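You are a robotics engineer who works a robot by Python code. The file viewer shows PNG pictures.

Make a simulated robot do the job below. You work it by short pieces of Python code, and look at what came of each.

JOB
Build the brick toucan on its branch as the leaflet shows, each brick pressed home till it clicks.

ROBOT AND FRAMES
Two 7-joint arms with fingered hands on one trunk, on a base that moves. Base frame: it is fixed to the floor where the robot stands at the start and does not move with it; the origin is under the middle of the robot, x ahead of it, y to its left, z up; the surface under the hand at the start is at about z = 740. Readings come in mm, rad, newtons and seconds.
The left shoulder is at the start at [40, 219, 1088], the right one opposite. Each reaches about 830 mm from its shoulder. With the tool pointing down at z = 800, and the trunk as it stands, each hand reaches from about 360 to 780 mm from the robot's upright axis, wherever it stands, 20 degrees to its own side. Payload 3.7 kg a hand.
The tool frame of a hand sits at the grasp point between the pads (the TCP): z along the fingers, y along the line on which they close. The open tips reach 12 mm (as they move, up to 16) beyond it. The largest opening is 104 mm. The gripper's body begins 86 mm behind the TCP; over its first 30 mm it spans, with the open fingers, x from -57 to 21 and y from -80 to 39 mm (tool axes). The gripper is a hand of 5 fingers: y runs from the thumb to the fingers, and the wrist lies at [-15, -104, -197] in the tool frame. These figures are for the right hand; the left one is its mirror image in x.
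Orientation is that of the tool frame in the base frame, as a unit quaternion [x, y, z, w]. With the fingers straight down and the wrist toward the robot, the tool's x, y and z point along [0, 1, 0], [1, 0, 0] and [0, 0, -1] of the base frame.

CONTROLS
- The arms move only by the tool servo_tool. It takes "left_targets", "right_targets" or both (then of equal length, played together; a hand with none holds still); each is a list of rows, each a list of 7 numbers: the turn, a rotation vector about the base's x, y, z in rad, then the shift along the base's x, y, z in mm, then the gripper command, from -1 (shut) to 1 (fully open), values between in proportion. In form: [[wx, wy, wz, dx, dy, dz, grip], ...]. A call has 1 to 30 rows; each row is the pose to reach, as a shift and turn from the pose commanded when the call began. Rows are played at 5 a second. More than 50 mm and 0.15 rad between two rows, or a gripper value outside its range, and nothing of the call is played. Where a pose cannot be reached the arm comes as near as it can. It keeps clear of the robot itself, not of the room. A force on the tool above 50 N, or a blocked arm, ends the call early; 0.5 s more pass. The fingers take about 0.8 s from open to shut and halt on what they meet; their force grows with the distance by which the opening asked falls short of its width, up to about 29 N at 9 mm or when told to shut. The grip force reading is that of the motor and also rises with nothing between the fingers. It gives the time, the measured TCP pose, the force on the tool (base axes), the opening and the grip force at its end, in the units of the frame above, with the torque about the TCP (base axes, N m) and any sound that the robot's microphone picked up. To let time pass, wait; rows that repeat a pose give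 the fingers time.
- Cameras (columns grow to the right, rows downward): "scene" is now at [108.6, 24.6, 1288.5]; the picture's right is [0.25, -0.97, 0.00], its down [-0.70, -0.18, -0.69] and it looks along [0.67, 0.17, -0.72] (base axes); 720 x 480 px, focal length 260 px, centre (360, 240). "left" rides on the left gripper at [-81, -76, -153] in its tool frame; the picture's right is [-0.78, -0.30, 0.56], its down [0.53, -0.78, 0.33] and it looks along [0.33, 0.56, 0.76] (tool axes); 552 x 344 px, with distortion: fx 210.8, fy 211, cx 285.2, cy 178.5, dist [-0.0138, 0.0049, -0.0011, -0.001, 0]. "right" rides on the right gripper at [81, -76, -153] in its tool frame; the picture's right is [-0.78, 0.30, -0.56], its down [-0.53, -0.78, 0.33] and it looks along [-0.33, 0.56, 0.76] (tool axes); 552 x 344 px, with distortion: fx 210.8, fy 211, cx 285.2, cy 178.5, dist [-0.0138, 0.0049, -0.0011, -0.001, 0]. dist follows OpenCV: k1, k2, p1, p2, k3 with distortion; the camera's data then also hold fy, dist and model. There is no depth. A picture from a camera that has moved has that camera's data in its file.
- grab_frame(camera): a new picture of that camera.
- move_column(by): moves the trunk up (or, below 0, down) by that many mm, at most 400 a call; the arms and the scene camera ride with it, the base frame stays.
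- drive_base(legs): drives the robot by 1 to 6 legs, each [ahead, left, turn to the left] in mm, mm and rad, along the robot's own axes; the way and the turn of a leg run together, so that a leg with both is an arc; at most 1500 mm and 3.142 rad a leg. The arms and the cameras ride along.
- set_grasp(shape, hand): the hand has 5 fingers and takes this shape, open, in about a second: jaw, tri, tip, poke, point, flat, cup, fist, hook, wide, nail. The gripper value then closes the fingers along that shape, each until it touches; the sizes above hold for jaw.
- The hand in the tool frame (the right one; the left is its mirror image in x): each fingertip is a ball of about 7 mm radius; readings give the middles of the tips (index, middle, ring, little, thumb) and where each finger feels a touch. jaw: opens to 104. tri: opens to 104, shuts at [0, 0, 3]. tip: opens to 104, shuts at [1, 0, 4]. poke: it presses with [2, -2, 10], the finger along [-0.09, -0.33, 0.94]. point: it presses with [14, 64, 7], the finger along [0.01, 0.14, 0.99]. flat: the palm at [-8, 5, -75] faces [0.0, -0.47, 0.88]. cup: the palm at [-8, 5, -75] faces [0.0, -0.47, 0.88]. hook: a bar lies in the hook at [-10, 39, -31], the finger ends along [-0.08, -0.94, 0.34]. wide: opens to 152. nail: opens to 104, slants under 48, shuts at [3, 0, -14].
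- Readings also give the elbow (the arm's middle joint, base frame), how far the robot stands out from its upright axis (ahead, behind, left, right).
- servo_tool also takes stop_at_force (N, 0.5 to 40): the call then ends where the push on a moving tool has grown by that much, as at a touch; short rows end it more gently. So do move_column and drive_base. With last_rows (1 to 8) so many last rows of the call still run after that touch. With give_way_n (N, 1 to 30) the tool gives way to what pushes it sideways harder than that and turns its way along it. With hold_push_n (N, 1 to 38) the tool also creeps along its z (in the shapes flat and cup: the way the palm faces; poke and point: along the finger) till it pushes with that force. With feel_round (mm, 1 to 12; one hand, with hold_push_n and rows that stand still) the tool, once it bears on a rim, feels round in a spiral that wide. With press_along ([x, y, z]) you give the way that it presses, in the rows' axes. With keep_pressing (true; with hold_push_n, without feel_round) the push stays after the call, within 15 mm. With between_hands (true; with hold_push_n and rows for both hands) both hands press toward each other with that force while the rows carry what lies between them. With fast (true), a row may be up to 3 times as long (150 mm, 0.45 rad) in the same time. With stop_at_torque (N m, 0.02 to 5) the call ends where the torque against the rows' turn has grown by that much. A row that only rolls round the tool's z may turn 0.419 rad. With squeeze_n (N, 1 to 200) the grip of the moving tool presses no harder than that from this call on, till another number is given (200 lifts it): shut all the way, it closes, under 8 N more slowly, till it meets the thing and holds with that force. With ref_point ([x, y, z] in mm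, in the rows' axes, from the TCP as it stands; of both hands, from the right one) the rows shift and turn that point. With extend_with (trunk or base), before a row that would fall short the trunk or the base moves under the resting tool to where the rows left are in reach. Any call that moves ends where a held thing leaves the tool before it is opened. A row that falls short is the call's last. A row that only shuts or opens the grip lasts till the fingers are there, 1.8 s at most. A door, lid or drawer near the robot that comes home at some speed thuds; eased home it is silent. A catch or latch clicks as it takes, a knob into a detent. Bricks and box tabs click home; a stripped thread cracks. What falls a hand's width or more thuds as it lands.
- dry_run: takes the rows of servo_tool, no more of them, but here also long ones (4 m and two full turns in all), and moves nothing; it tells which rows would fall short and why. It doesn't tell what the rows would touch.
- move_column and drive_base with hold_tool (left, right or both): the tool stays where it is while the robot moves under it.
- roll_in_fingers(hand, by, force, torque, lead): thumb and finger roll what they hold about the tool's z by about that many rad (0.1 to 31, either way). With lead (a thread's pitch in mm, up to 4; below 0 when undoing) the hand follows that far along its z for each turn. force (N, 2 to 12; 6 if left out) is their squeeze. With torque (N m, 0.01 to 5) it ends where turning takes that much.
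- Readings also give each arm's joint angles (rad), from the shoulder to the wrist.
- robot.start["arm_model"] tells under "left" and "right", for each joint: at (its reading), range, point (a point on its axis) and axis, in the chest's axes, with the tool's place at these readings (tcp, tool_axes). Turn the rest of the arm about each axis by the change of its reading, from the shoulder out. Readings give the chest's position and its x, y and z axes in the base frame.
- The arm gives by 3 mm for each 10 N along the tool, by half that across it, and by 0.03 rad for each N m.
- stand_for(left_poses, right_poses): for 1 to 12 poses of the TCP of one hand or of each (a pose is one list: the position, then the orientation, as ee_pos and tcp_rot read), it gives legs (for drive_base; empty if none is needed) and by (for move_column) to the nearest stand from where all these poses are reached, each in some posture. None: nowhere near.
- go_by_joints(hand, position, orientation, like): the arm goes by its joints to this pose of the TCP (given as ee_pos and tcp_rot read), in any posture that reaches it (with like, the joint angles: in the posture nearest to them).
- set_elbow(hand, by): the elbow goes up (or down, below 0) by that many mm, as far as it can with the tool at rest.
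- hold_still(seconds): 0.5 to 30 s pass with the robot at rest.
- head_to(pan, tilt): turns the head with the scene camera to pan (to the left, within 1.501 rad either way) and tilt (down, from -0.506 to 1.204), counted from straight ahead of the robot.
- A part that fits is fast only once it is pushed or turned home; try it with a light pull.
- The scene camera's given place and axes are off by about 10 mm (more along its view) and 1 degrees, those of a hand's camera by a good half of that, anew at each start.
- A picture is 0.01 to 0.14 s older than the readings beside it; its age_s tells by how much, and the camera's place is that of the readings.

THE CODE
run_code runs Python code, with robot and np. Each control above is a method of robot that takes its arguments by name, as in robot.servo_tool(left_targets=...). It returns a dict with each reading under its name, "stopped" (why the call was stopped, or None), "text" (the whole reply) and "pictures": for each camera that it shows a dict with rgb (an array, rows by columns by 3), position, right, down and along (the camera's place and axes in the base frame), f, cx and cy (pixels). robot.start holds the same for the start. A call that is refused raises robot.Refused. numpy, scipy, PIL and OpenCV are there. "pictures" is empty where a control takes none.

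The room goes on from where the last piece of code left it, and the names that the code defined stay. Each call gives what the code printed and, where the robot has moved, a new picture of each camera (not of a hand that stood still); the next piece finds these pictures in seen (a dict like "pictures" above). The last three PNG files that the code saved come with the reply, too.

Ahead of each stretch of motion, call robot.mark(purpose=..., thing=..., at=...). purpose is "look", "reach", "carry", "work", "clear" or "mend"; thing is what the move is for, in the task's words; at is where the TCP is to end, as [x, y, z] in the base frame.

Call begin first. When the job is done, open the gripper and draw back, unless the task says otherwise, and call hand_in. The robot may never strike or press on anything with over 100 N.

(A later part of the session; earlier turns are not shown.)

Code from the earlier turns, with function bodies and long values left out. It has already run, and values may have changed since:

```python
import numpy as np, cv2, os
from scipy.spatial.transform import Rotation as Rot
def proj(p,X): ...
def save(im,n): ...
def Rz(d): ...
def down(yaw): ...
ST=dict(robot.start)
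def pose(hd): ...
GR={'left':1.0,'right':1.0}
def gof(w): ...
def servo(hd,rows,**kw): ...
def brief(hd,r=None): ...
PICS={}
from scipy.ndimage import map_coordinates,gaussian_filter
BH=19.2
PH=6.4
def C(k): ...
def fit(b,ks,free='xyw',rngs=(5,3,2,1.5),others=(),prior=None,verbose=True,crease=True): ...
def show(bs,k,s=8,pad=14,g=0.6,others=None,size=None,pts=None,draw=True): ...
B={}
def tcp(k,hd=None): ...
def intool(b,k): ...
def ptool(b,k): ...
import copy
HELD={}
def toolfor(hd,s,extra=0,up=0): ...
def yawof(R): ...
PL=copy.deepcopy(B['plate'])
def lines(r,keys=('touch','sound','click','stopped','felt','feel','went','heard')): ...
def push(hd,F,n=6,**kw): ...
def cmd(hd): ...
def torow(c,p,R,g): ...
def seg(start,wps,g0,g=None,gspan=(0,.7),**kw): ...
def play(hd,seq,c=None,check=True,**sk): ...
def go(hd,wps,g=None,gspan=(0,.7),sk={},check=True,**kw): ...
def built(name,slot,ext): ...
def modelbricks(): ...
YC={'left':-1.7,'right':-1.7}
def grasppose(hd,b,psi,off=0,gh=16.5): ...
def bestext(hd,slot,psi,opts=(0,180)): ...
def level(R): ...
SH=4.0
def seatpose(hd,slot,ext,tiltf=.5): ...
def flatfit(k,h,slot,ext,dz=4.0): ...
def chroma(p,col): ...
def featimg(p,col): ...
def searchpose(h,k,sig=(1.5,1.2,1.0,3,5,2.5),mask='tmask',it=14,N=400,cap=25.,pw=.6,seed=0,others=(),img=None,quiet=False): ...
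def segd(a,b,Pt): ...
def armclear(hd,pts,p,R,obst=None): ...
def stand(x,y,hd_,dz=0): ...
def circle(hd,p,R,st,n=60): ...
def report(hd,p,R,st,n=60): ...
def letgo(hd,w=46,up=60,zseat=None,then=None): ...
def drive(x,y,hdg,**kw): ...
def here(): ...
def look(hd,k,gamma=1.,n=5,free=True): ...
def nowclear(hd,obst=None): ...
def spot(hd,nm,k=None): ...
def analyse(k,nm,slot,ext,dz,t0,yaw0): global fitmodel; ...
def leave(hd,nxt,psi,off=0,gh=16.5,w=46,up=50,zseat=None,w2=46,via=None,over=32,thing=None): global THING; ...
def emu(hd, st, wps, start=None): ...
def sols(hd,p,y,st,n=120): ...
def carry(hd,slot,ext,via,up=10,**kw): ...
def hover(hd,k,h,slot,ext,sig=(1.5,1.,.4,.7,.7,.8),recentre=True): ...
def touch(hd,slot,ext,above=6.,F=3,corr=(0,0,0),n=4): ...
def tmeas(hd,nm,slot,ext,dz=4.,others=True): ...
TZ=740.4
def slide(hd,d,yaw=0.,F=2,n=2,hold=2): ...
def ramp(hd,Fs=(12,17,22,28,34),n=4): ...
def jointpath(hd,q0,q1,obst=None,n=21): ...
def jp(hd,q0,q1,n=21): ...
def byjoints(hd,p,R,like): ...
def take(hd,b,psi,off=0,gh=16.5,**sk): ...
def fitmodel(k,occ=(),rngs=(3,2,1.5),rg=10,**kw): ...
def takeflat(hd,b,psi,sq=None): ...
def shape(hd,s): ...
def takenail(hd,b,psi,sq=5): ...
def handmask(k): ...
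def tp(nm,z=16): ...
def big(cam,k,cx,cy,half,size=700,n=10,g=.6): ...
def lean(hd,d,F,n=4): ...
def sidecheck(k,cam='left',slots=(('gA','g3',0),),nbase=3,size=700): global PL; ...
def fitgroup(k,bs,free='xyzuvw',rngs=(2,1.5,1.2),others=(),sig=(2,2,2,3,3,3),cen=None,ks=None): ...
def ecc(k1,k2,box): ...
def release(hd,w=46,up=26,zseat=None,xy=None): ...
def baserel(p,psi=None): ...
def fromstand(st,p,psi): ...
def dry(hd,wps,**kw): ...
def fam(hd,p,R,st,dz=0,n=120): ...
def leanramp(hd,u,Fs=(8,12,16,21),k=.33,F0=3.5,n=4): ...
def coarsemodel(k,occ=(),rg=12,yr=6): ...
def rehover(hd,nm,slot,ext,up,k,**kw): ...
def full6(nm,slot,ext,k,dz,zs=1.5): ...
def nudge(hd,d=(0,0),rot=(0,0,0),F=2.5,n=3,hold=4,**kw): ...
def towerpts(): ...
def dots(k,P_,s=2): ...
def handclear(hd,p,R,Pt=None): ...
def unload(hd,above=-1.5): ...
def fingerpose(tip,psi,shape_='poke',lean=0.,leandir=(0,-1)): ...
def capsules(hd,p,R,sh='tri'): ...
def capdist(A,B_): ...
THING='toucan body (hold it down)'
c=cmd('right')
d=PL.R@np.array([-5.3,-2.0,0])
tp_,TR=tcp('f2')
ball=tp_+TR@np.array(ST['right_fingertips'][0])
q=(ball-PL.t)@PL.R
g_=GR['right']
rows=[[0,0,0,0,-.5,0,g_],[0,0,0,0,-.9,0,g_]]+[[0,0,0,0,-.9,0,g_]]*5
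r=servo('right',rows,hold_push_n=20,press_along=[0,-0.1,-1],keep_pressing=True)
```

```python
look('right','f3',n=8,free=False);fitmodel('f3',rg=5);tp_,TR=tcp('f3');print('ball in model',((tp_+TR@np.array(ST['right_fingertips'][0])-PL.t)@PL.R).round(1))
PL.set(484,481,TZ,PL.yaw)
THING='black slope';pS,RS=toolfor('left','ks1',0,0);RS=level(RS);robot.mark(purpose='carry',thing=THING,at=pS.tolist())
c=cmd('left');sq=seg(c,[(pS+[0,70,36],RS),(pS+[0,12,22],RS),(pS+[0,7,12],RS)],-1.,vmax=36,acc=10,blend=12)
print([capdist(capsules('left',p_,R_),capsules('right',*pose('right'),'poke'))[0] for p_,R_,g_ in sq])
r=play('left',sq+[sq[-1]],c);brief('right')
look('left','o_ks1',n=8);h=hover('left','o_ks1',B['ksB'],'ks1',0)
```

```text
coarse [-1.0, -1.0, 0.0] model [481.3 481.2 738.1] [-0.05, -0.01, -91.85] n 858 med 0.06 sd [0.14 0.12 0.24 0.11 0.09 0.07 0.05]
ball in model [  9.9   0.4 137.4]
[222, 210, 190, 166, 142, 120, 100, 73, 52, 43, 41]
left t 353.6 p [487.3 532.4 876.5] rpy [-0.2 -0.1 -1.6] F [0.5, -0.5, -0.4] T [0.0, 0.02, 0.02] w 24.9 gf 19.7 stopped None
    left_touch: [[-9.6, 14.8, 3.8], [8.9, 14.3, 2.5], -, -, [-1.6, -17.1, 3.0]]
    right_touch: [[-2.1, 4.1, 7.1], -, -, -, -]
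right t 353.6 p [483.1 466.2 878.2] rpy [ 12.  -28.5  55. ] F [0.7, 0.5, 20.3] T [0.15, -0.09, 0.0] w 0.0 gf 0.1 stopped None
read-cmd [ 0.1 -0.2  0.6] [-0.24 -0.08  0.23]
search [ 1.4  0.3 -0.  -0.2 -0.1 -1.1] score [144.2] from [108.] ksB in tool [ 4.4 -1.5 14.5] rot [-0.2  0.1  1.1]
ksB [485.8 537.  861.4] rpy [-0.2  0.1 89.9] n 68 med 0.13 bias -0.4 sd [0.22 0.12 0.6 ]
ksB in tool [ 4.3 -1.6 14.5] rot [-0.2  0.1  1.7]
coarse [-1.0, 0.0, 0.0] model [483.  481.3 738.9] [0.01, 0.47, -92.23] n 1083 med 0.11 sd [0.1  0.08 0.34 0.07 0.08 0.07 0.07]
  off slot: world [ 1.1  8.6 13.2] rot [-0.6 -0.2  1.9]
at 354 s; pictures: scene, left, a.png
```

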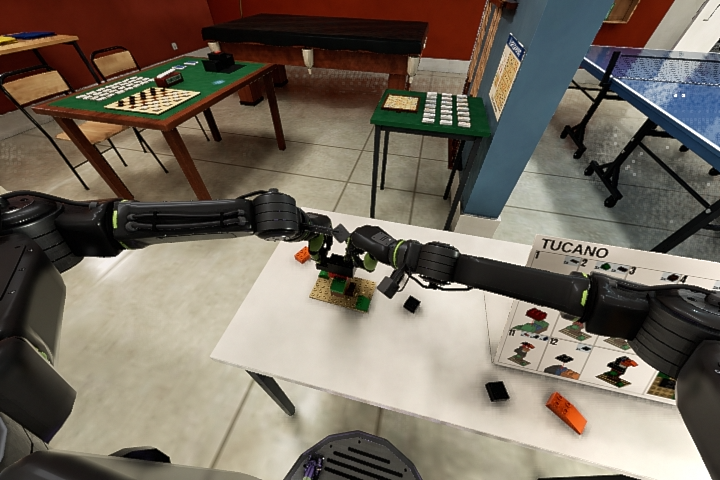

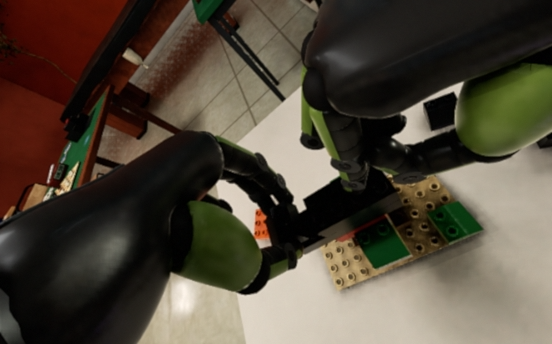

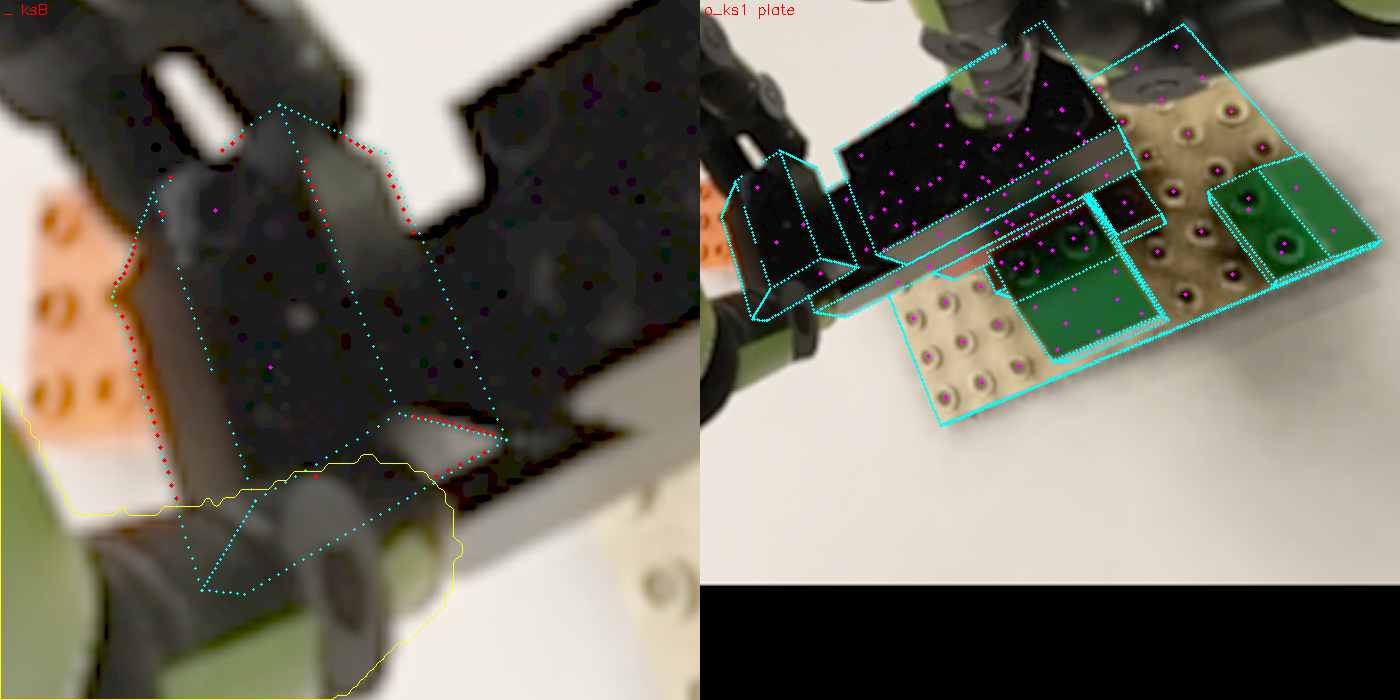

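```python
r=touch('left','ks1',0,above=6.5,F=2.5,corr=(0,1.2,0),n=5);brief('right')
off,ya=tmeas('left','ksB','ks1',0,dz=4);print(off,ya,cmd('left')[0],ST['left_mean force'])
```

```text
seat [486.  525.1 862.7] [ 0.    0.   -3.62]
left t 354.9 p [484.9 524.9 870.8] rpy [-0.2  0.1 -3.4] F [0.0, -0.4, 0.2] T [0.01, 0.02, 0.02] w 24.9 gf 20.0 stopped None
    left_touch: [[-9.2, 14.4, 4.5], [8.9, 14.8, 3.6], -, -, [-0.7, -17.3, 3.2]]
    right_touch: [[-1.7, 4.3, 7.6], -, -, -, -]
left t 356.3 p [486.  524.7 868.4] rpy [-0.2 -0.3 -3.5] F [0.6, 0.7, 2.4] T [0.01, 0.04, -0.01] w 24.0 gf 20.3 stopped None
    left_touch: [[-8.8, 14.2, 3.8], [8.4, 14.6, 3.5], -, -, [0.5, -17.4, 3.1]]
    right_touch: [[-2.2, 5.7, 9.1], -, -, -, -]
above seat 5.7
right t 356.3 p [481.1 465.4 878.4] rpy [ 12.  -28.4  55.1] F [-1.4, -0.6, 20.2] T [0.1, -0.15, -0.02] w 0.0 gf 0.0 stopped None
coarse [1.0, -1.0, 0.0] model [484.4 480.2 739.3] [0.02, 0.07, -91.97] n 1031 med 0.1 sd [0.1  0.07 0.35 0.05 0.08 0.07 0.07]
t24_ksB off [-0.02  1.95] [0.12 1.49] yaw -1.5 -2.6 tcp over seat 20.3 ksB in tool [ 4.9 -0.2 16.3] rot [ 0.2 -0.3 -1.1]
[0.04912384 1.72172402] -2.0424472797838655 [486.48715787 525.29361587 866.9       ] [0.19, 0.4, 1.84]
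at 356 s; pictures: scene, left, a.png
```

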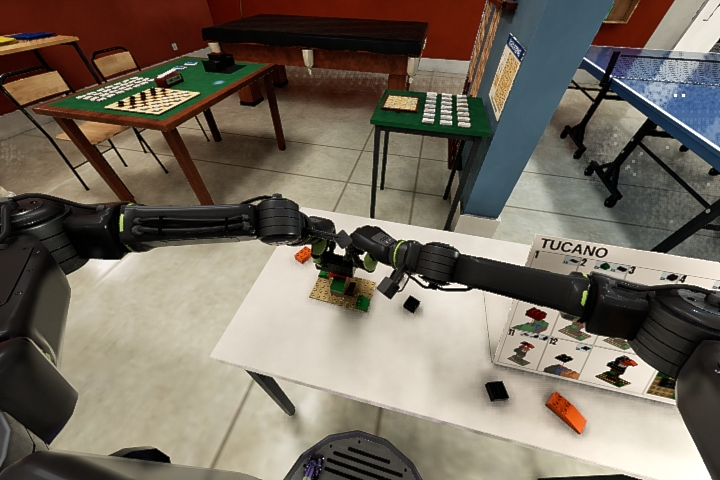

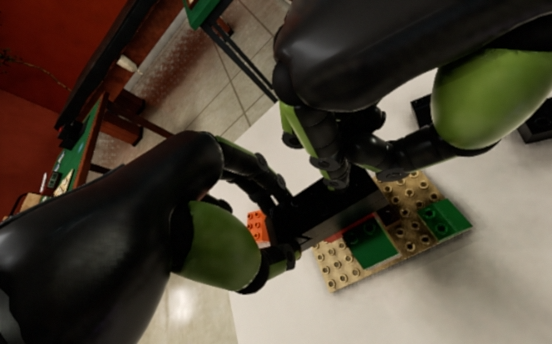

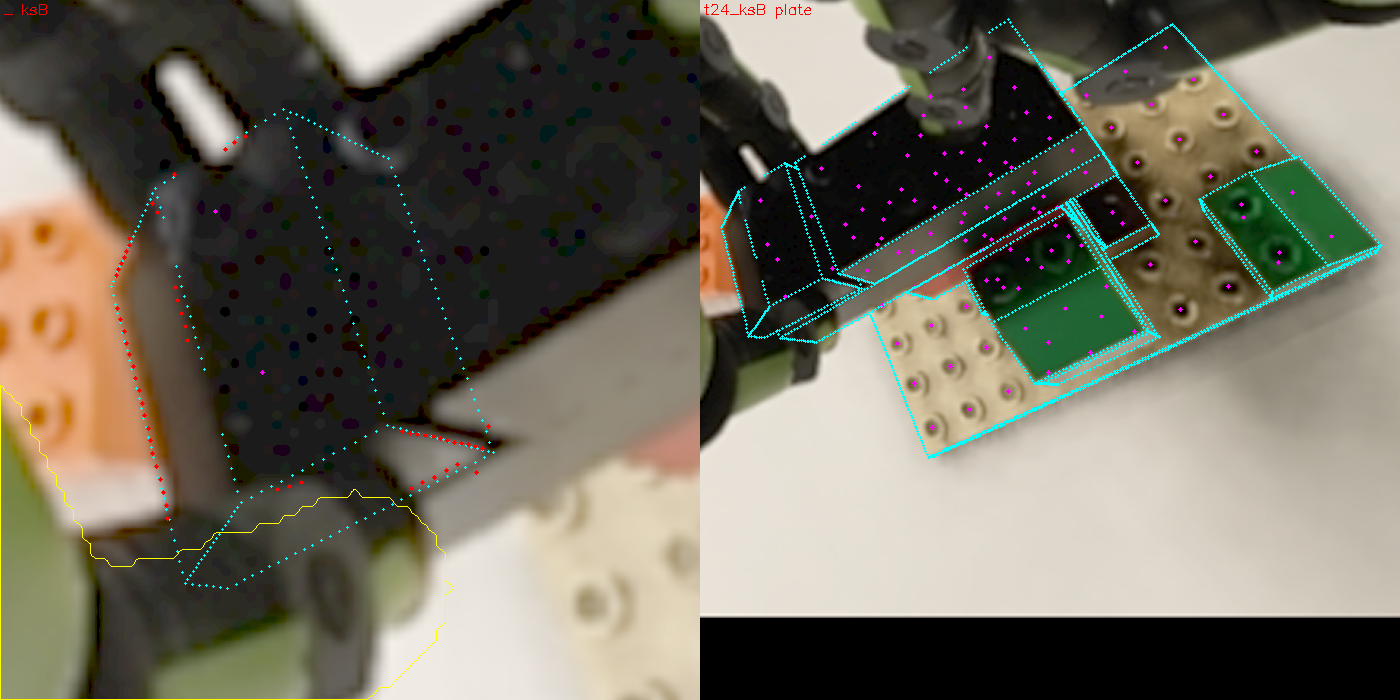

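```python
r=slide('left',[-0.3,-2.6],1.4,F=2.5,n=3,hold=3);brief('right')
off,ya=tmeas('left','ksB','ks1',0,dz=4);print(off,ya,cmd('left')[0],ST['left_mean force'],ST['left_touch'])
```

```text
left t 358.0 p [486.8 524.  867.7] rpy [-0.1 -0.4 -1.8] F [1.4, 2.7, 1.4] T [0.06, -0.06, 0.04] w 24.0 gf 20.0 stopped None
right t 358.0 p [480.9 465.  878.3] rpy [ 12.  -28.4  55.1] F [-1.9, -4.0, 19.5] T [0.14, -0.13, 0.03] w 0.0 gf 0.1 stopped None
coarse [-1.0, 1.0, 0.0] model [483.7 481.1 738.7] [-0.12, -0.17, -91.97] n 1027 med 0.09 sd [0.11 0.09 0.34 0.06 0.09 0.07 0.07]
t25_ksB off [-0.65 -0.17] [-0.41 -0.3 ] yaw 2.4 0.4 tcp over seat 20.3 ksB in tool [ 5.  -1.9 16.3] rot [0.5 0.1 0.2]
[-0.53208171 -0.23287775] 1.3870994212906715 [485.30298688 522.85415706 866.06666667] [0.72, 3.18, 1.94] [[-9.0, 15.0, 3.9], [9.0, 15.5, 2.4], None, None, [0.0, -17.5, 2.7]]
at 358 s; pictures: scene, a.png
```

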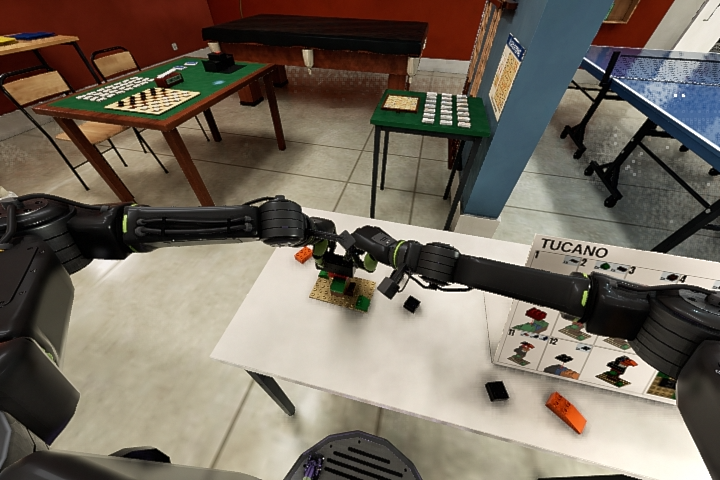

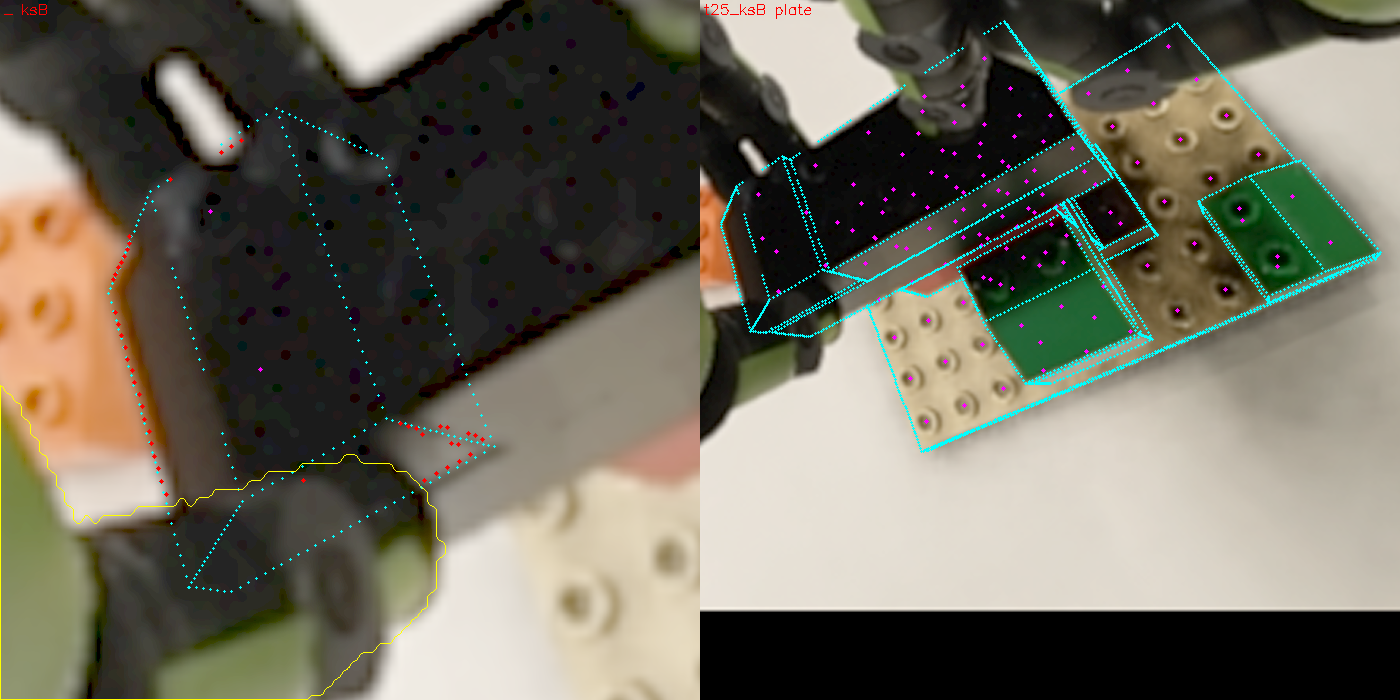

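```python
z0=pose('left')[0][2]
for F in(8,13,17):
    r=push('left',F,4);print('sunk',round(z0-pose('left')[0][2],1),ST['left_mean force'],ST['right_mean force'])
    if 'heard' in r or r['stopped']: break
```

```text
left t 359.1 p [486.4 523.5 866.1] rpy [-0.1 -0.4 -2.1] F [0.9, 4.4, 8.2] T [0.04, 0.01, -0.02] w 24.8 gf 20.1 stopped None
    left_touch: [[-9.2, 15.1, 2.2], [8.8, 14.4, 3.0], -, -, [-0.2, -17.0, 2.8]]
    right_touch: [[-1.6, 5.5, 8.3], -, -, -, -]
sunk 1.6 [1.01, 3.7, 6.02] [-1.75, -2.7, 18.67]
left t 360.4 p [485.8 522.5 862.9] rpy [-0.1 -0.6 -2.1] F [0.2, 4.5, 10.7] T [0.03, -0.01, -0.02] w 24.9 gf 19.8 stopped None
    left_touch: [[-9.5, 14.5, 2.4], [9.2, 15.3, 3.3], -, -, [-0.6, -17.1, 3.0]]
    right_touch: [[-1.8, 6.3, 9.1], -, -, -, -]
sunk 4.8 [-0.34, 4.3, 10.34] [-1.69, -3.13, 19.44]
left t 361.4 p [486.  524.5 863.6] rpy [-0.1 -0.8 -2.1] F [-1.0, 4.7, 16.1] T [0.04, 0.03, 0.02] w 25.3 gf 20.2 stopped None
    left_touch: [[-7.8, 14.4, 2.9], [9.2, 14.7, 3.5], -, -, [0.2, -17.5, 3.3]]
    right_touch: [[-2.0, 5.0, 9.0], -, -, -, -]
sunk 4.1 [-0.84, 4.54, 13.91] [-1.16, -2.41, 19.16]
at 361 s; pictures: scene, left
```

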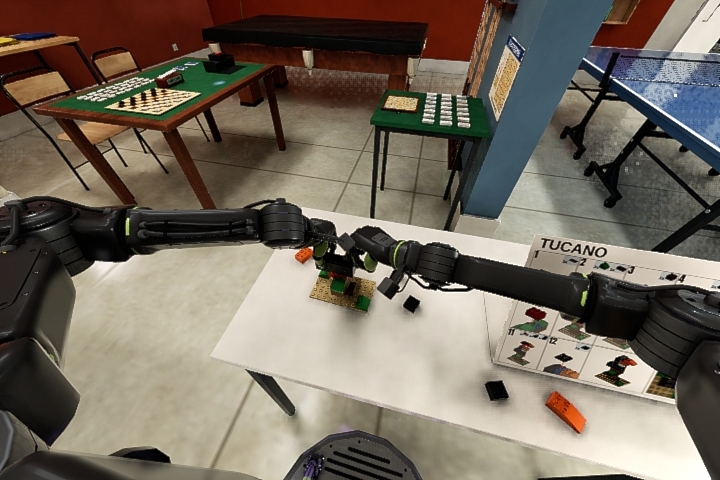

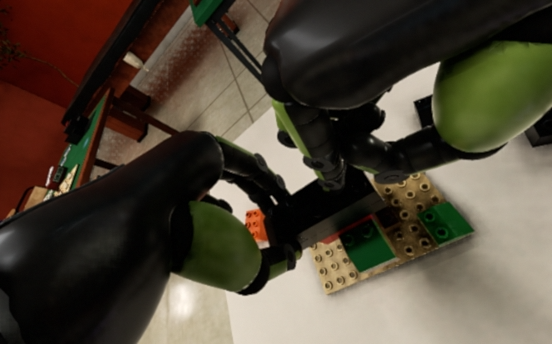

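```python
r=lean('left',[0,0.5],21.5,5);print('sunk',round(z0-pose('left')[0][2],1),ST['left_mean force'],ST['right_mean force'])
```

```text
left t 362.6 p [486.6 524.  862.4] rpy [-0.2 -0.9 -2.1] F [-1.0, 5.3, 21.6] T [-0.03, 0.03, 0.02] w 25.8 gf 20.1 stopped None
    left_mean force: [-1.59, 5.6, 20.02]
    right_mean force: [0.04, -2.26, 19.98]
    heard: click
sunk 5.3 [-1.59, 5.6, 20.02] [0.04, -2.26, 19.98]
at 363 s; pictures: scene
```

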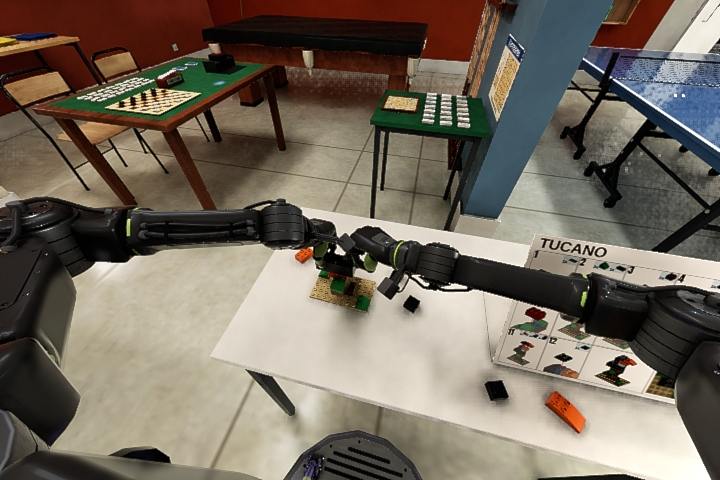

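```python
built('ksB','ks1',0)
c,seq,s0=release('left',46,zseat=864.5,xy=[486.3,524.8])
robot.mark(purpose='clear',thing='black slope',at=(s0[0]+[0,8,62]).tolist())
r=play('left',seq+seg(s0,[(s0[0]+[0,2,30],s0[1]),(s0[0]+[0,12,62],s0[1])],gof(46),vmax=30,acc=10,blend=10),c);brief('right')
b=B['white'];psi=b.yaw-90;gp,R=grasppose('right',b,psi,0,16.5);print(gp,psi,handclear('right',gp,R))
c=cmd('right');print(c[0]);m=pose('right')[0]
wps=[(m+[0,-2,22],c[1]),(np.array([450,360,925.]),down(15)),(np.array([375,130,880.]),down(-58)),(np.array([340,-120,860.]),down(-55)),(gp+[-8,0,75],R)]
sq=seg(c,wps,GR['right'],vmax=42,acc=12,blend=18);print(len(sq),[handclear('right',p_,R_) for p_,R_,g_ in sq[::2]])
idx=sorted(set(np.linspace(0,len(sq)-1,min(30,len(sq))).round().astype(int)))
print(robot.dry_run(right_targets=[torow(c,*sq[i]) for i in idx])['text'][:300])
```

```text
left t 366.4 p [486.6 536.  926.2] rpy [-0.1 -0.1 -2.1] F [0.1, -0.4, -0.2] T [-0.01, 0.01, -0.01] w 45.3 gf 0.1 stopped None
    right_touch: [[-3.4, 6.1, 8.5], -, -, -, -]
right t 366.4 p [481.6 464.6 877.3] rpy [ 12.  -28.4  54.9] F [-2.3, -2.9, 20.2] T [0.16, -0.11, 0.02] w 0.0 gf 0.1 stopped None
[ 334.15864855 -309.79861278  756.9       ] -44.34647676995471 28
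[482.9116423  463.78195543 863.77157742]
33 [154, 168, 196, 210, 199, 169, 135, 110, 74, 50, 50, 59, 66, 73, 73, 72, 72]
every row is in reach
right fingertips at the last pose, as now bent (base frame): [[329.0, -310.0, 828.0], [317.0, -313.0, 879.0], [303.0, -323.0, 887.0], [293.0, -331.0, 894.0], [328.0, -303.0, 873.0]]
at 366 s; pictures: scene, left
```

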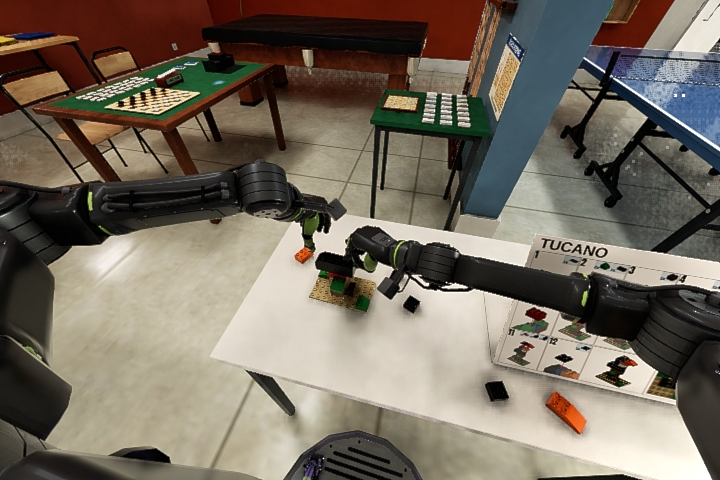

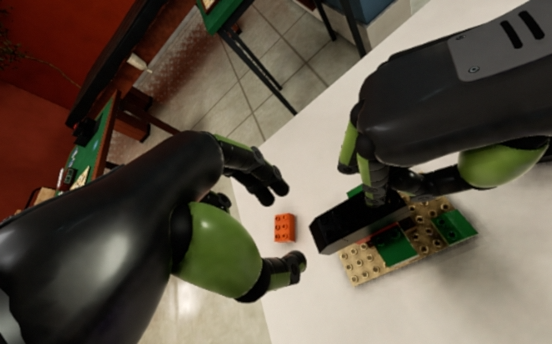

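```python
wps=[(m+[0,-2,34],c[1]),(np.array([445,330,925.]),down(20)),(np.array([375,130,880.]),down(-58)),(np.array([340,-120,860.]),down(-55)),(gp+[-8,0,75],R)]
sq=seg(c,wps,GR['right'],vmax=42,acc=12,blend=14)
cl=[capdist(capsules('left',*pose('left')),capsules('right',p_,R_,'poke'))[0] for p_,R_,g_ in sq[:14]];print(cl,[round(s[0][2]) for s in sq[:6]])
if min(cl)>25:
    robot.mark(purpose='clear',thing='toucan body (hold it down)',at=(m+[0,0,34]).tolist())
    r=play('right',sq[:3],c)
    THING='white 2x2 brick';robot.mark(purpose='reach',thing=THING,at=gp.tolist())
    r=play('right',sq[3:],(np.array(sq[2][0]),sq[2][1]));nowclear('right')
    look('left','m8');fitmodel('m8',rg=6);save(show([PL]+modelbricks(),'m8',size=800,pad=8,draw=False),'a.png')
```

```text
[53, 51, 54, 61, 58, 55, 53, 50, 47, 45, 50, 56, 61, 66] [872, 892, 912, 914, 916, 918]
right t 367.5 p [478.8 456.5 911.9] rpy [ 11.5 -26.1  53.4] F [-0.4, -0.2, -0.1] T [-0.01, -0.01, 0.0] w 0.0 gf 0.2 stopped None
right t 374.8 p [ 325.1 -310.9  831.7] rpy [  0.2   0.1 -44.2] F [-0.5, 0.2, -0.3] T [0.01, 0.02, -0.01] w 0.0 gf 0.1 stopped None
elbow [-27.8, -201.1, 1139.2] {'up': 470, 'fore': 235, 'wrist': 189, 'hand': 73, 'cam': 162} [ 1.667  1.848 -2.058  1.728 -2.25   0.742 -2.117]
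read-cmd [-0.4 -1.7 -0.3] [-0.09 -0.24  0.11]
coarse [0.0, 0.0, 0.0] model [483.4 482.1 740. ] [-0.06, -0.12, -92.01] n 1229 med 0.11 sd [0.11 0.09 0.35 0.07 0.07 0.06 0.06]
at 375 s; pictures: scene, right, a.png
```

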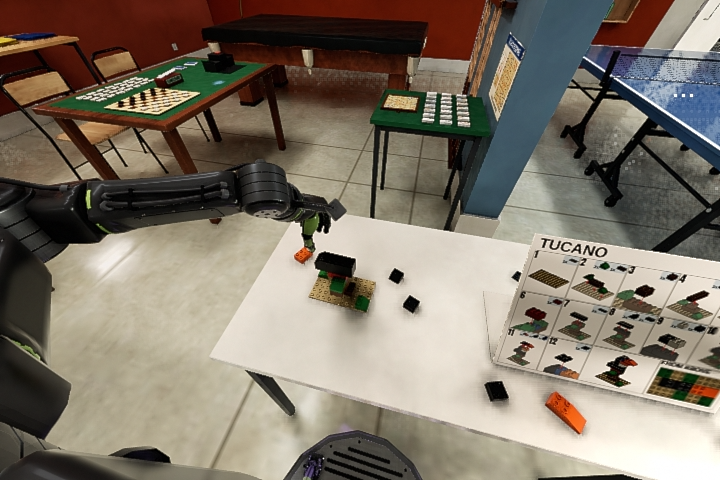

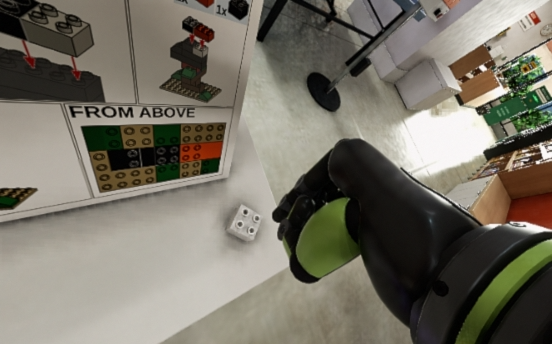

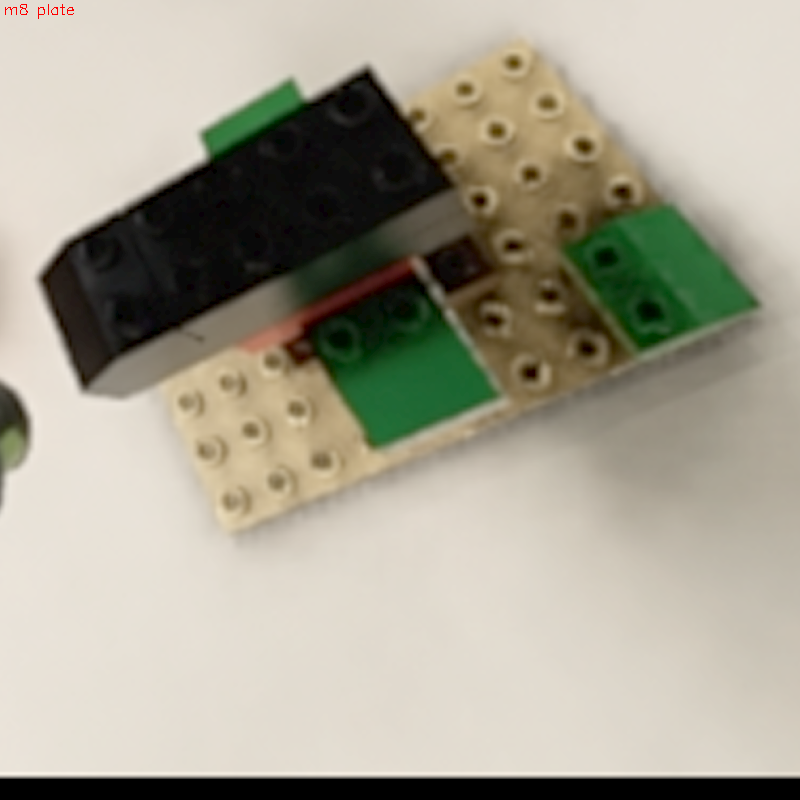

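```python
PL.set(483.4,481.5,TZ,-92.0)
shape('right','tri')
r=go('right',[(gp+[0,0,50],R),(gp+[0,0,32],R)],g=gof(46),gspan=(0,.8),vmax=12,acc=6,blend=8)
b=spot('right','white');print(b.t,b.yaw);nowclear('right')
```

```text
right t 375.7 p [ 324.5 -312.8  833. ] rpy [  0.2   0.1 -44.3] F [0.1, 0.0, 0.1] T [0.04, 0.01, -0.03] w 96.3 gf 0.0 stopped None
[[6.9, 55.3, 5.1], [-9.9, 53.6, 4.0], [-25.5, -6.8, -54.7], [-37.0, -8.6, -61.2], [-0.6, -57.2, 1.8]]
right t 378.4 p [ 331.8 -310.4  789. ] rpy [  0.2   0.1 -44.3] F [0.0, -0.1, 0.0] T [0.04, -0.02, 0.03] w 45.4 gf 0.0 stopped None
read-cmd [-0.1  0.2  0.5] [ 0.15 -0.06  0.04]
white [ 334.5 -309.2  740.4] rpy [ 0.   0.  45.3] n 94 med 0.13 bias -0.22 sd [0.23 0.28 1.36]
    was [ 332.6 -308.3  740.4] 45.7
[ 334.47208293 -309.17996818  740.4       ] 45.284111598987124
elbow [2.6, -208.4, 1144.8] {'up': 463, 'fore': 207, 'wrist': 161, 'hand': 45, 'cam': 134} [ 1.627  1.749 -2.19   1.649 -2.361  0.611 -1.923]
at 378 s; pictures: scene, right, a.png
```

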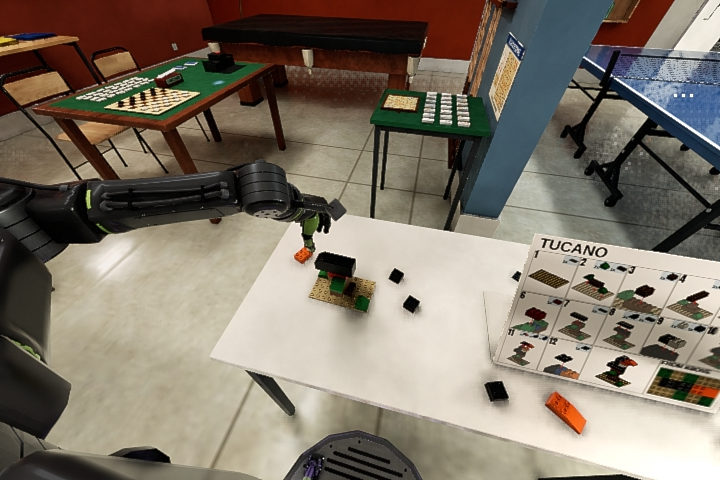

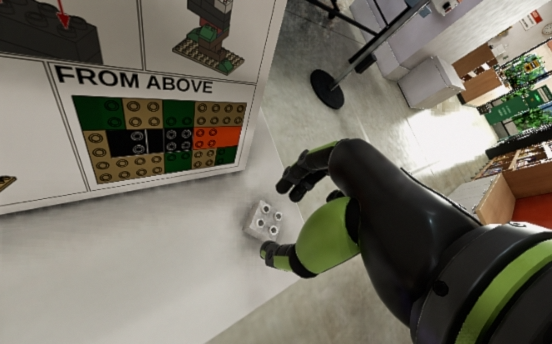

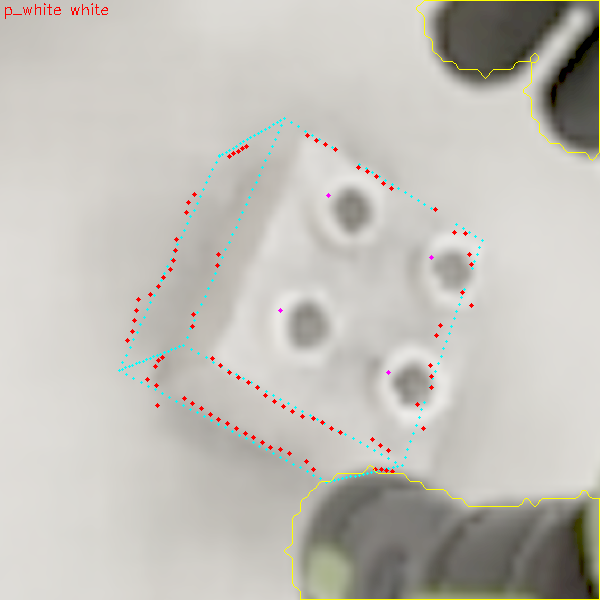

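```python
from scipy.optimize import minimize
def studfit(b,k,rg=5,yr=6,maskkey='mask',verbose=True):
    p=PICS[k];cam=C(k);lg=gaussian_filter(np.log(p['rgbf'].mean(2)+6),.5);m=cv2.dilate(p[maskkey],np.ones((5,5),np.uint8))
    Sx=np.c_[b.studs,np.full(len(b.studs),b.h+SH)];an=np.linspace(0,2*np.pi,10,endpoint=False);ring=np.c_[np.cos(an),np.sin(an),0*an]
    uv=proj(cam,Sx@b.R.T+b.t).round().astype(int);Sx=Sx[m[uv[:,1].clip(0,343),uv[:,0].clip(0,551)]==0]
    Si=np.r_[(Sx[:,None]+ring*1.8).reshape(-1,3),(Sx[:,None]+ring*.8).reshape(-1,3)];So=(Sx[:,None]+ring*4.0).reshape(-1,3);R_,t_=b.R.copy(),b.t.copy()
    def sc(v):
        R=Rz(v[2])@R_;t=t_+[v[0],v[1],0];f=lambda Y:map_coordinates(lg,proj(cam,Y@R.T+t)[:,::-1].T,order=1,mode='nearest').mean();return f(Si)-f(So)
    g=min(((x,y,w) for x in np.arange(-rg,rg+.1,.75) for y in np.arange(-rg,rg+.1,.75) for w in np.arange(-yr,yr+.1,2.)),key=sc)
    v=minimize(sc,np.array(g),method='Nelder-Mead',options=dict(initial_simplex=np.array(g)+np.r_[np.zeros((1,3)),np.diag([.4,.4,1.])],xatol=.02,fatol=1e-6)).x
    b.R,b.t=Rz(v[2])@R_,t_+[v[0],v[1],0]
    if verbose: print('studfit',b.name,len(Sx),'studs',v.round(2),'score',round(-sc(v),2),b.t.round(1),round(b.yaw,1))
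    return b
b=studfit(b,'p_white');save(show([b],'p_white',size=600,pad=12,g=1),'a.png')
```

```text
studfit white 4 studs [-2.49 -2.73  0.7 ] score 0.75 [ 332.  -311.9  740.4] 46.0
at 378 s; pictures: a.png
```

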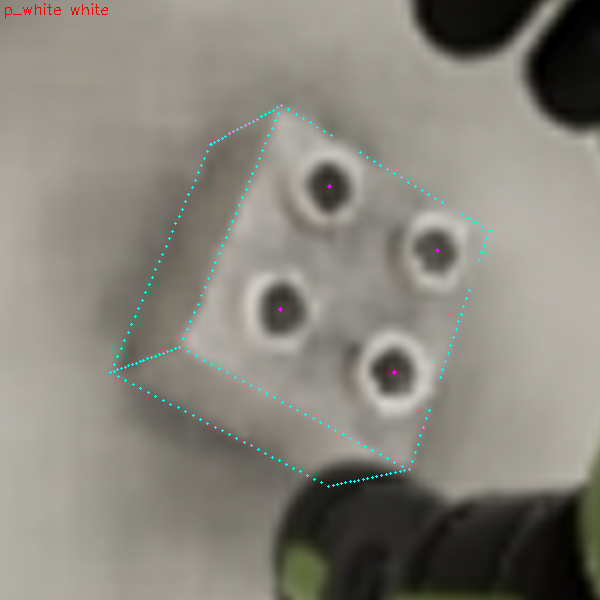

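```python
B['white']=b
for k in ['o_k26','t18_k26','t19_k26','t20_k26','t21_k26','t22_k26','o_ks1','t24_ksB','o_k24','t23_k24','p_white','f1','f2']:
    p=PICS[k];tp_,TR=tcp(k);print(k,(TR.T@(p['position']-tp_)).round(2),(TR.T@p['along']).round(4))
r=robot.grab_frame(camera='right');print([k for k in r.keys()]);print(r.get('right_ee_pos'),ST['right_ee_pos'],r['pictures']['right']['position'])
```

```text
o_k26 [ -80.83  -74.05 -152.75] [0.3344 0.5545 0.762 ]
t18_k26 [ -81.06  -76.32 -153.14] [0.3351 0.5549 0.7614]
t19_k26 [ -80.    -75.27 -152.64] [0.3343 0.5539 0.7625]
t20_k26 [ -82.17  -75.46 -153.9 ] [0.3362 0.555  0.7608]
t21_k26 [ -81.1   -76.89 -151.55] [0.3316 0.5552 0.7628]
t22_k26 [ -82.66  -75.19 -152.24] [0.3337 0.558  0.7598]
o_ks1 [ -80.75  -76.54 -152.77] [0.3354 0.5564 0.7602]
t24_ksB [ -81.19  -75.18 -152.  ] [0.3359 0.5538 0.7619]
o_k24 [  80.91  -77.24 -154.09] [-0.3342  0.5551  0.7617]
t23_k24 [  80.94  -79.36 -155.06] [-0.3341  0.5572  0.7602]
p_white [  80.32  -77.63 -153.31] [-0.3331  0.557   0.7608]
f1 [  83.32  -77.23 -151.77] [-0.3368  0.5545  0.761 ]
f2 [  81.71  -76.63 -154.08] [-0.3345  0.5563  0.7607]
['stopped', 'text', 'taken', 'pictures']
None [331.8, -310.4, 789.0] [ 332.2 -199.1  942.6]
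at 378 s; pictures: none, as the robot has not moved
```

```python
MOUNT={}
for hd in('left','right'):
    L=[(k,p) for k,p in PICS.items() if k!='_' and p.get('cam')==hd and hd+'_ee_pos' in p.get('st',{})];ps=[];Rs=[]
    for k,p in L:
        tp_,TR=tcp(k);v=TR.T@(p['position']-tp_)
        if np.linalg.norm(v-[81*(1 if hd=='right' else -1),-76,-153])<6: ps.append(v);Rs.append(TR.T@np.array([p['right'],p['down'],p['along']]).T)
    MOUNT[hd]=(np.mean(ps,0),Rot.from_matrix(Rs).mean().as_matrix());print(hd,len(ps),MOUNT[hd][0].round(2),np.std(ps,0).round(2))
look0=look
def look(hd,k,gamma=1.,n=5,free=True):
    p=look0(hd,k,gamma,n,free);tp_,TR=tcp(k);p['position']=tp_+TR@MOUNT[hd][0];M=TR@MOUNT[hd][1];p['right'],p['down'],p['along']=M[:,0].copy(),M[:,1].copy(),M[:,2].copy();handmask(k);return p
def take(hd,b,psi,off=0,gh=16.5,fitter=None,**sk):
    gp,R=grasppose(hd,b,psi,off,gh);c=cmd(hd)
    robot.mark(purpose='reach',thing=THING,at=gp.tolist())
    mid=np.array([gp[0],gp[1],(c[0][2]*2+gp[2])/3])
    r=play(hd,seg(c,[(mid,R),(gp,R)],GR[hd],vmax=10,acc=6,wmax=.05,blend=4),c,stop_at_force=5)
    if r is None or r['stopped']: return None
    k='g_'+b.name;look(hd,k);h=copy.deepcopy(b);h.t[2]=TZ-.6*(pose(hd)[0][2]-cmd(hd)[0][2])
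    if fitter: fitter(h,k)
    else: fit(h,[k],rngs=(4,2.5,1.5))
    ptool(h,k);Rt,tt=intool(h,k);want=R.T@(b.t-gp)
    if abs(tt[0]-want[0])>(1.8 if b.flat or b.nx<=2 else 3.5):
        print('off centre by',tt[0]-want[0]);c=cmd(hd);play(hd,[(c[0]+R@[tt[0]-want[0],0,0],c[1],GR[hd])]*2,c,False);tt[0]=want[0]
    r=servo(hd,[[0,0,0,0,0,0,-1.]],**sk);brief(hd);lines(r,('touch','heard'))
    HELD[hd]=(R.T@b.R,np.array([tt[0],YC[hd],tt[2]]));return h
look('right','p_white');b=studfit(copy.deepcopy(B['white']),'p_white');B['white']=b;psi=b.yaw-90
H=take('right',b,psi,0,16.5,fitter=studfit,squeeze_n=20);print(HELD['right'][1])
if H is not None and ST['right_width']>18 and ST['right_finger_force']>12:
    c=cmd('right');EXTR=bestext('right','white',0,(0,90,180,270));pS,RS=toolfor('right','white',EXTR,0);print(EXTR,pS,yawof(RS))
    robot.mark(purpose='carry',thing=THING,at=pS.tolist())
    r=go('right',[(c[0]+[0,0,50],c[1]),(np.array([335,-160,865.]),down(-55))],vmax=38,acc=12,blend=25);nowclear('right')
    THING='black 2x2 brick';b=B['k22L'];psi=b.yaw;gp,R=grasppose('left',b,psi,0,16.5);robot.mark(purpose='reach',thing=THING,at=gp.tolist())
    r=go('left',[(np.array([484,400,915.]),down(-12)),(gp+[0,10,80],R),(gp+[0,0,32],R)],vmax=38,acc=12,blend=25)
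    b=spot('left','k22L');print(b.t,b.yaw);nowclear('left',towerpts())
```

```text
left 93 [ -80.64  -76.28 -152.58] [0.97 0.94 0.99]
right 27 [  80.73  -77.06 -153.22] [1.12 0.95 0.97]
read-cmd [-0.1  0.2  0.5] [ 0.1  -0.04  0.02]
studfit white 4 studs [ 0.32 -0.08 -0.05] score 0.75 [ 332.3 -312.   740.4] 45.9
right t 380.2 p [ 333.4 -312.8  755.8] rpy [  0.2   0.1 -44.3] F [-0.5, 1.0, -0.5] T [0.01, 0.01, 0.0] w 45.4 gf 0.1 stopped None
read-cmd [-0.5  0.4 -1.7] [ 0.15 -0.06 -0.25]
studfit white 4 studs [ 0.28 -0.27 -0.18] score 0.71 [ 332.6 -312.2  741.4] 45.8
white in tool [-0.2 -1.6 16.1] rot [-0.   0.1 -0.1]
right t 381.9 p [ 333.6 -313.   756.2] rpy [  0.2   0.1 -44.3] F [0.7, -0.7, 1.4] T [-0.02, 0.0, -0.02] w 24.9 gf 19.9 stopped None
    right_touch: [[8.8, 16.0, 4.1], [-7.2, 15.5, 4.2], -, -, [0.2, -16.5, 2.9]]
[-0.20918759 -2.2        16.09517869]
180 [485.04756841 465.64202804 884.49517869] [ 0.  0. -2.]
right t 384.7 p [ 336.  -159.9  864.7] rpy [ -0.1   0.1 -54.7] F [0.0, 0.5, 0.1] T [-0.01, -0.01, 0.02] w 24.7 gf 20.3 stopped None
    right_touch: [[9.2, 15.6, 4.2], [-7.8, 15.7, 4.2], -, -, [1.3, -15.6, 3.0]]
elbow [12.0, -209.2, 1150.8] {'up': 460, 'fore': 226, 'wrist': 185, 'hand': 80, 'cam': 147} [ 1.555  1.714 -1.927  2.222 -2.473  1.29  -1.452]
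left t 388.1 p [482.6 296.8 789.1] rpy [  0.2   0.  -23.7] F [0.3, -1.2, 0.3] T [0.03, 0.05, 0.04] w 45.4 gf 0.1 stopped None
    right_touch: [[8.1, 16.4, 3.5], [-8.4, 15.0, 4.2], -, -, [1.9, -15.6, 3.2]]
read-cmd [-0.2 -0.   0.3] [ 0.16 -0.03  0.27]
k22L [481.5 296.2 740.4] rpy [  0.    0.  -23.6] n 135 med 0.07 bias -0.56 sd [0.09 0.09 0.45]
    was [481.1 297.8 740.4] -23.9
[481.47686761 296.16187193 740.4       ] -23.638165550835517
elbow [327.0, 637.5, 1042.3] {'up': 187, 'fore': 113, 'wrist': 92, 'hand': 82, 'cam': 146} [ 1.199  0.353 -1.667  1.702  0.588 -1.093  1.185]
at 388 s; pictures: scene, right, left, a.png
```

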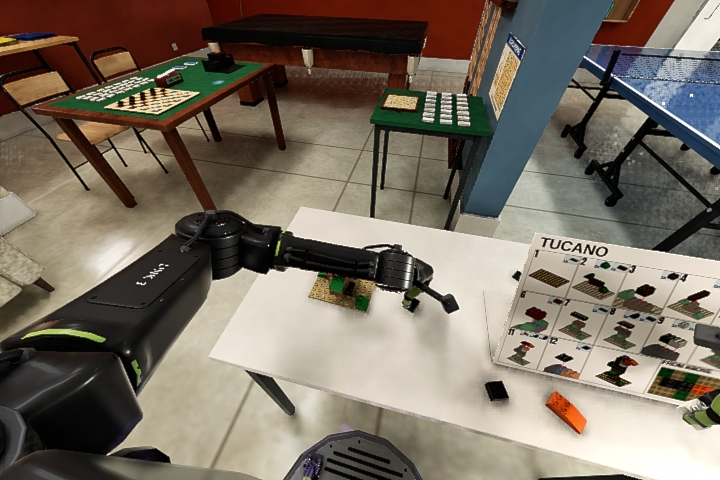

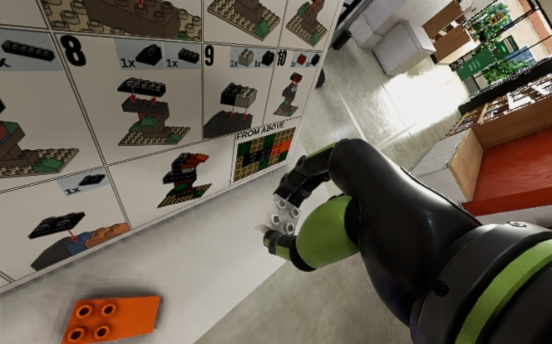

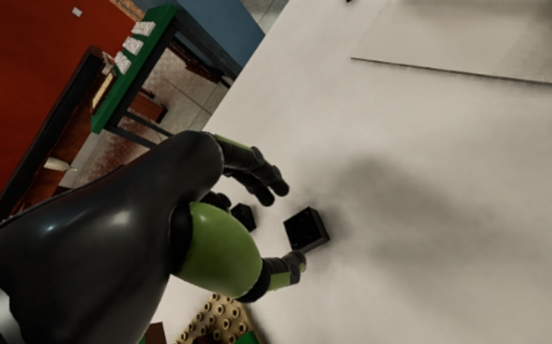

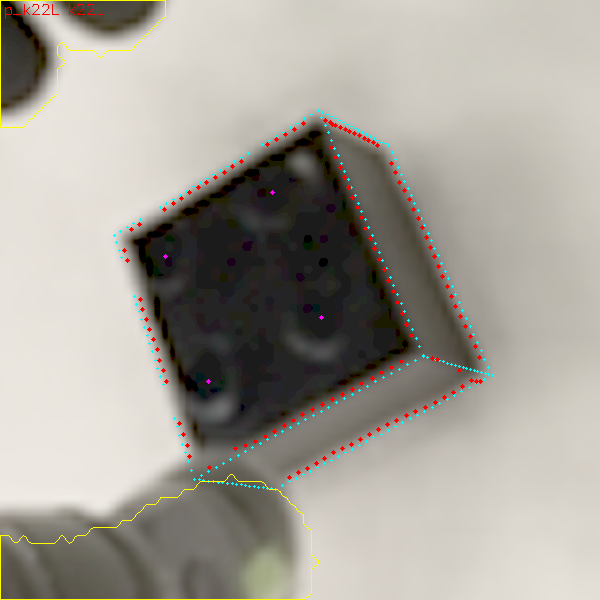

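```python
B['k22L']=b;psi=b.yaw
H=take('left',b,psi,0,16.5,squeeze_n=20);print(HELD['left'][1])
if H is not None and ST['left_width']>18 and ST['left_finger_force']>12:
    c=cmd('left');EXTL=bestext('left','k22a',0,(0,90,180,270))
    r=carry('left','k22a',EXTL,[(c[0]+[0,0,70],c[1]),(np.array([483,370,915.]),down(-12))],up=12,top=35,blend=22)
    look('left','o_k22a',n=8);h=hover('left','o_k22a',B['k22L'],'k22a',EXTL);nowclear('left',towerpts())
```

```text
left t 390.0 p [483.7 294.5 757.1] rpy [  0.1   0.2 -23.8] F [-0.5, -0.6, 0.0] T [0.0, 0.03, 0.04] w 45.4 gf 0.1 stopped None
    right_touch: [[6.8, 16.5, 3.8], [-8.7, 16.4, 4.3], -, -, [-0.2, -15.7, 3.9]]
read-cmd [ 0.9 -1.   0.3] [ 0.19  0.13 -0.19]
k22L [481.7 297.1 740.2] rpy [  0.    0.  -23.4] n 119 med 0.05 bias -0.57 sd [0.1  0.08 0.54]
k22L in tool [ 1.  -1.7 16.6] rot [ -0.   -0.1 -89.7]
left t 391.3 p [483.6 294.8 757.5] rpy [  0.1   0.2 -23.7] F [-0.3, -0.1, -0.2] T [0.03, -0.01, -0.03] w 27.4 gf 20.7 stopped None
    left_touch: [[-9.5, 13.7, 4.4], [8.1, 12.5, 4.3], -, -, [0.3, -18.8, 3.2]]
    right_touch: [[7.8, 16.2, 4.3], [-9.4, 15.4, 3.5], -, -, [0.4, -16.2, 2.6]]
[ 1.03327115 -1.7        16.58725352]
left t 394.2 p [484.6 495.7 897.4] rpy [-0.1  0.1 -2.1] F [-0.5, -0.1, -0.3] T [0.01, -0.02, -0.02] w 24.0 gf 19.7 stopped None
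    left_touch: [[-8.5, 14.2, 3.4], [8.6, 13.2, 4.0], -, -, [-0.5, -18.6, 3.3]]
    right_touch: [[7.7, 16.1, 4.5], [-8.5, 16.6, 3.7], -, -, [-0.2, -16.4, 3.0]]
read-cmd [-0.8 -0.9  0.5] [-0.08  0.08 -0.11]
search [ 0.4 -0.5  0.2  0.2 -0.3 -1.3] score [135.9] from [127.5] k22L in tool [ 1.4 -2.2 16.8] rot [ -0.3   0.2 -88.7]
k22L [482.5 497.9 880.1] rpy [-0.3  0.2  1.2] n 75 med 0.12 bias -0.28 sd [0.16 0.16 0.57]
k22L in tool [ 1.2 -2.9 16.8] rot [ -0.3   0.2 -86.8]
coarse [1.0, 0.0, 0.0] model [484.3 481.4 738.9] [0.22, 0.05, -91.86] n 1032 med 0.08 sd [0.12 0.11 0.35 0.07 0.08 0.08 0.07]
  off slot: world [-1.5  0.6 13.2] rot [-0.4  0.4  2.1]
elbow [250.6, 779.1, 1112.3] {'up': 347, 'fore': 198, 'wrist': 142, 'hand': 14, 'cam': 183} [ 1.333  0.895 -1.513  2.073  0.771 -1.285  1.25 ]
at 394 s; pictures: scene, left, a.png
```

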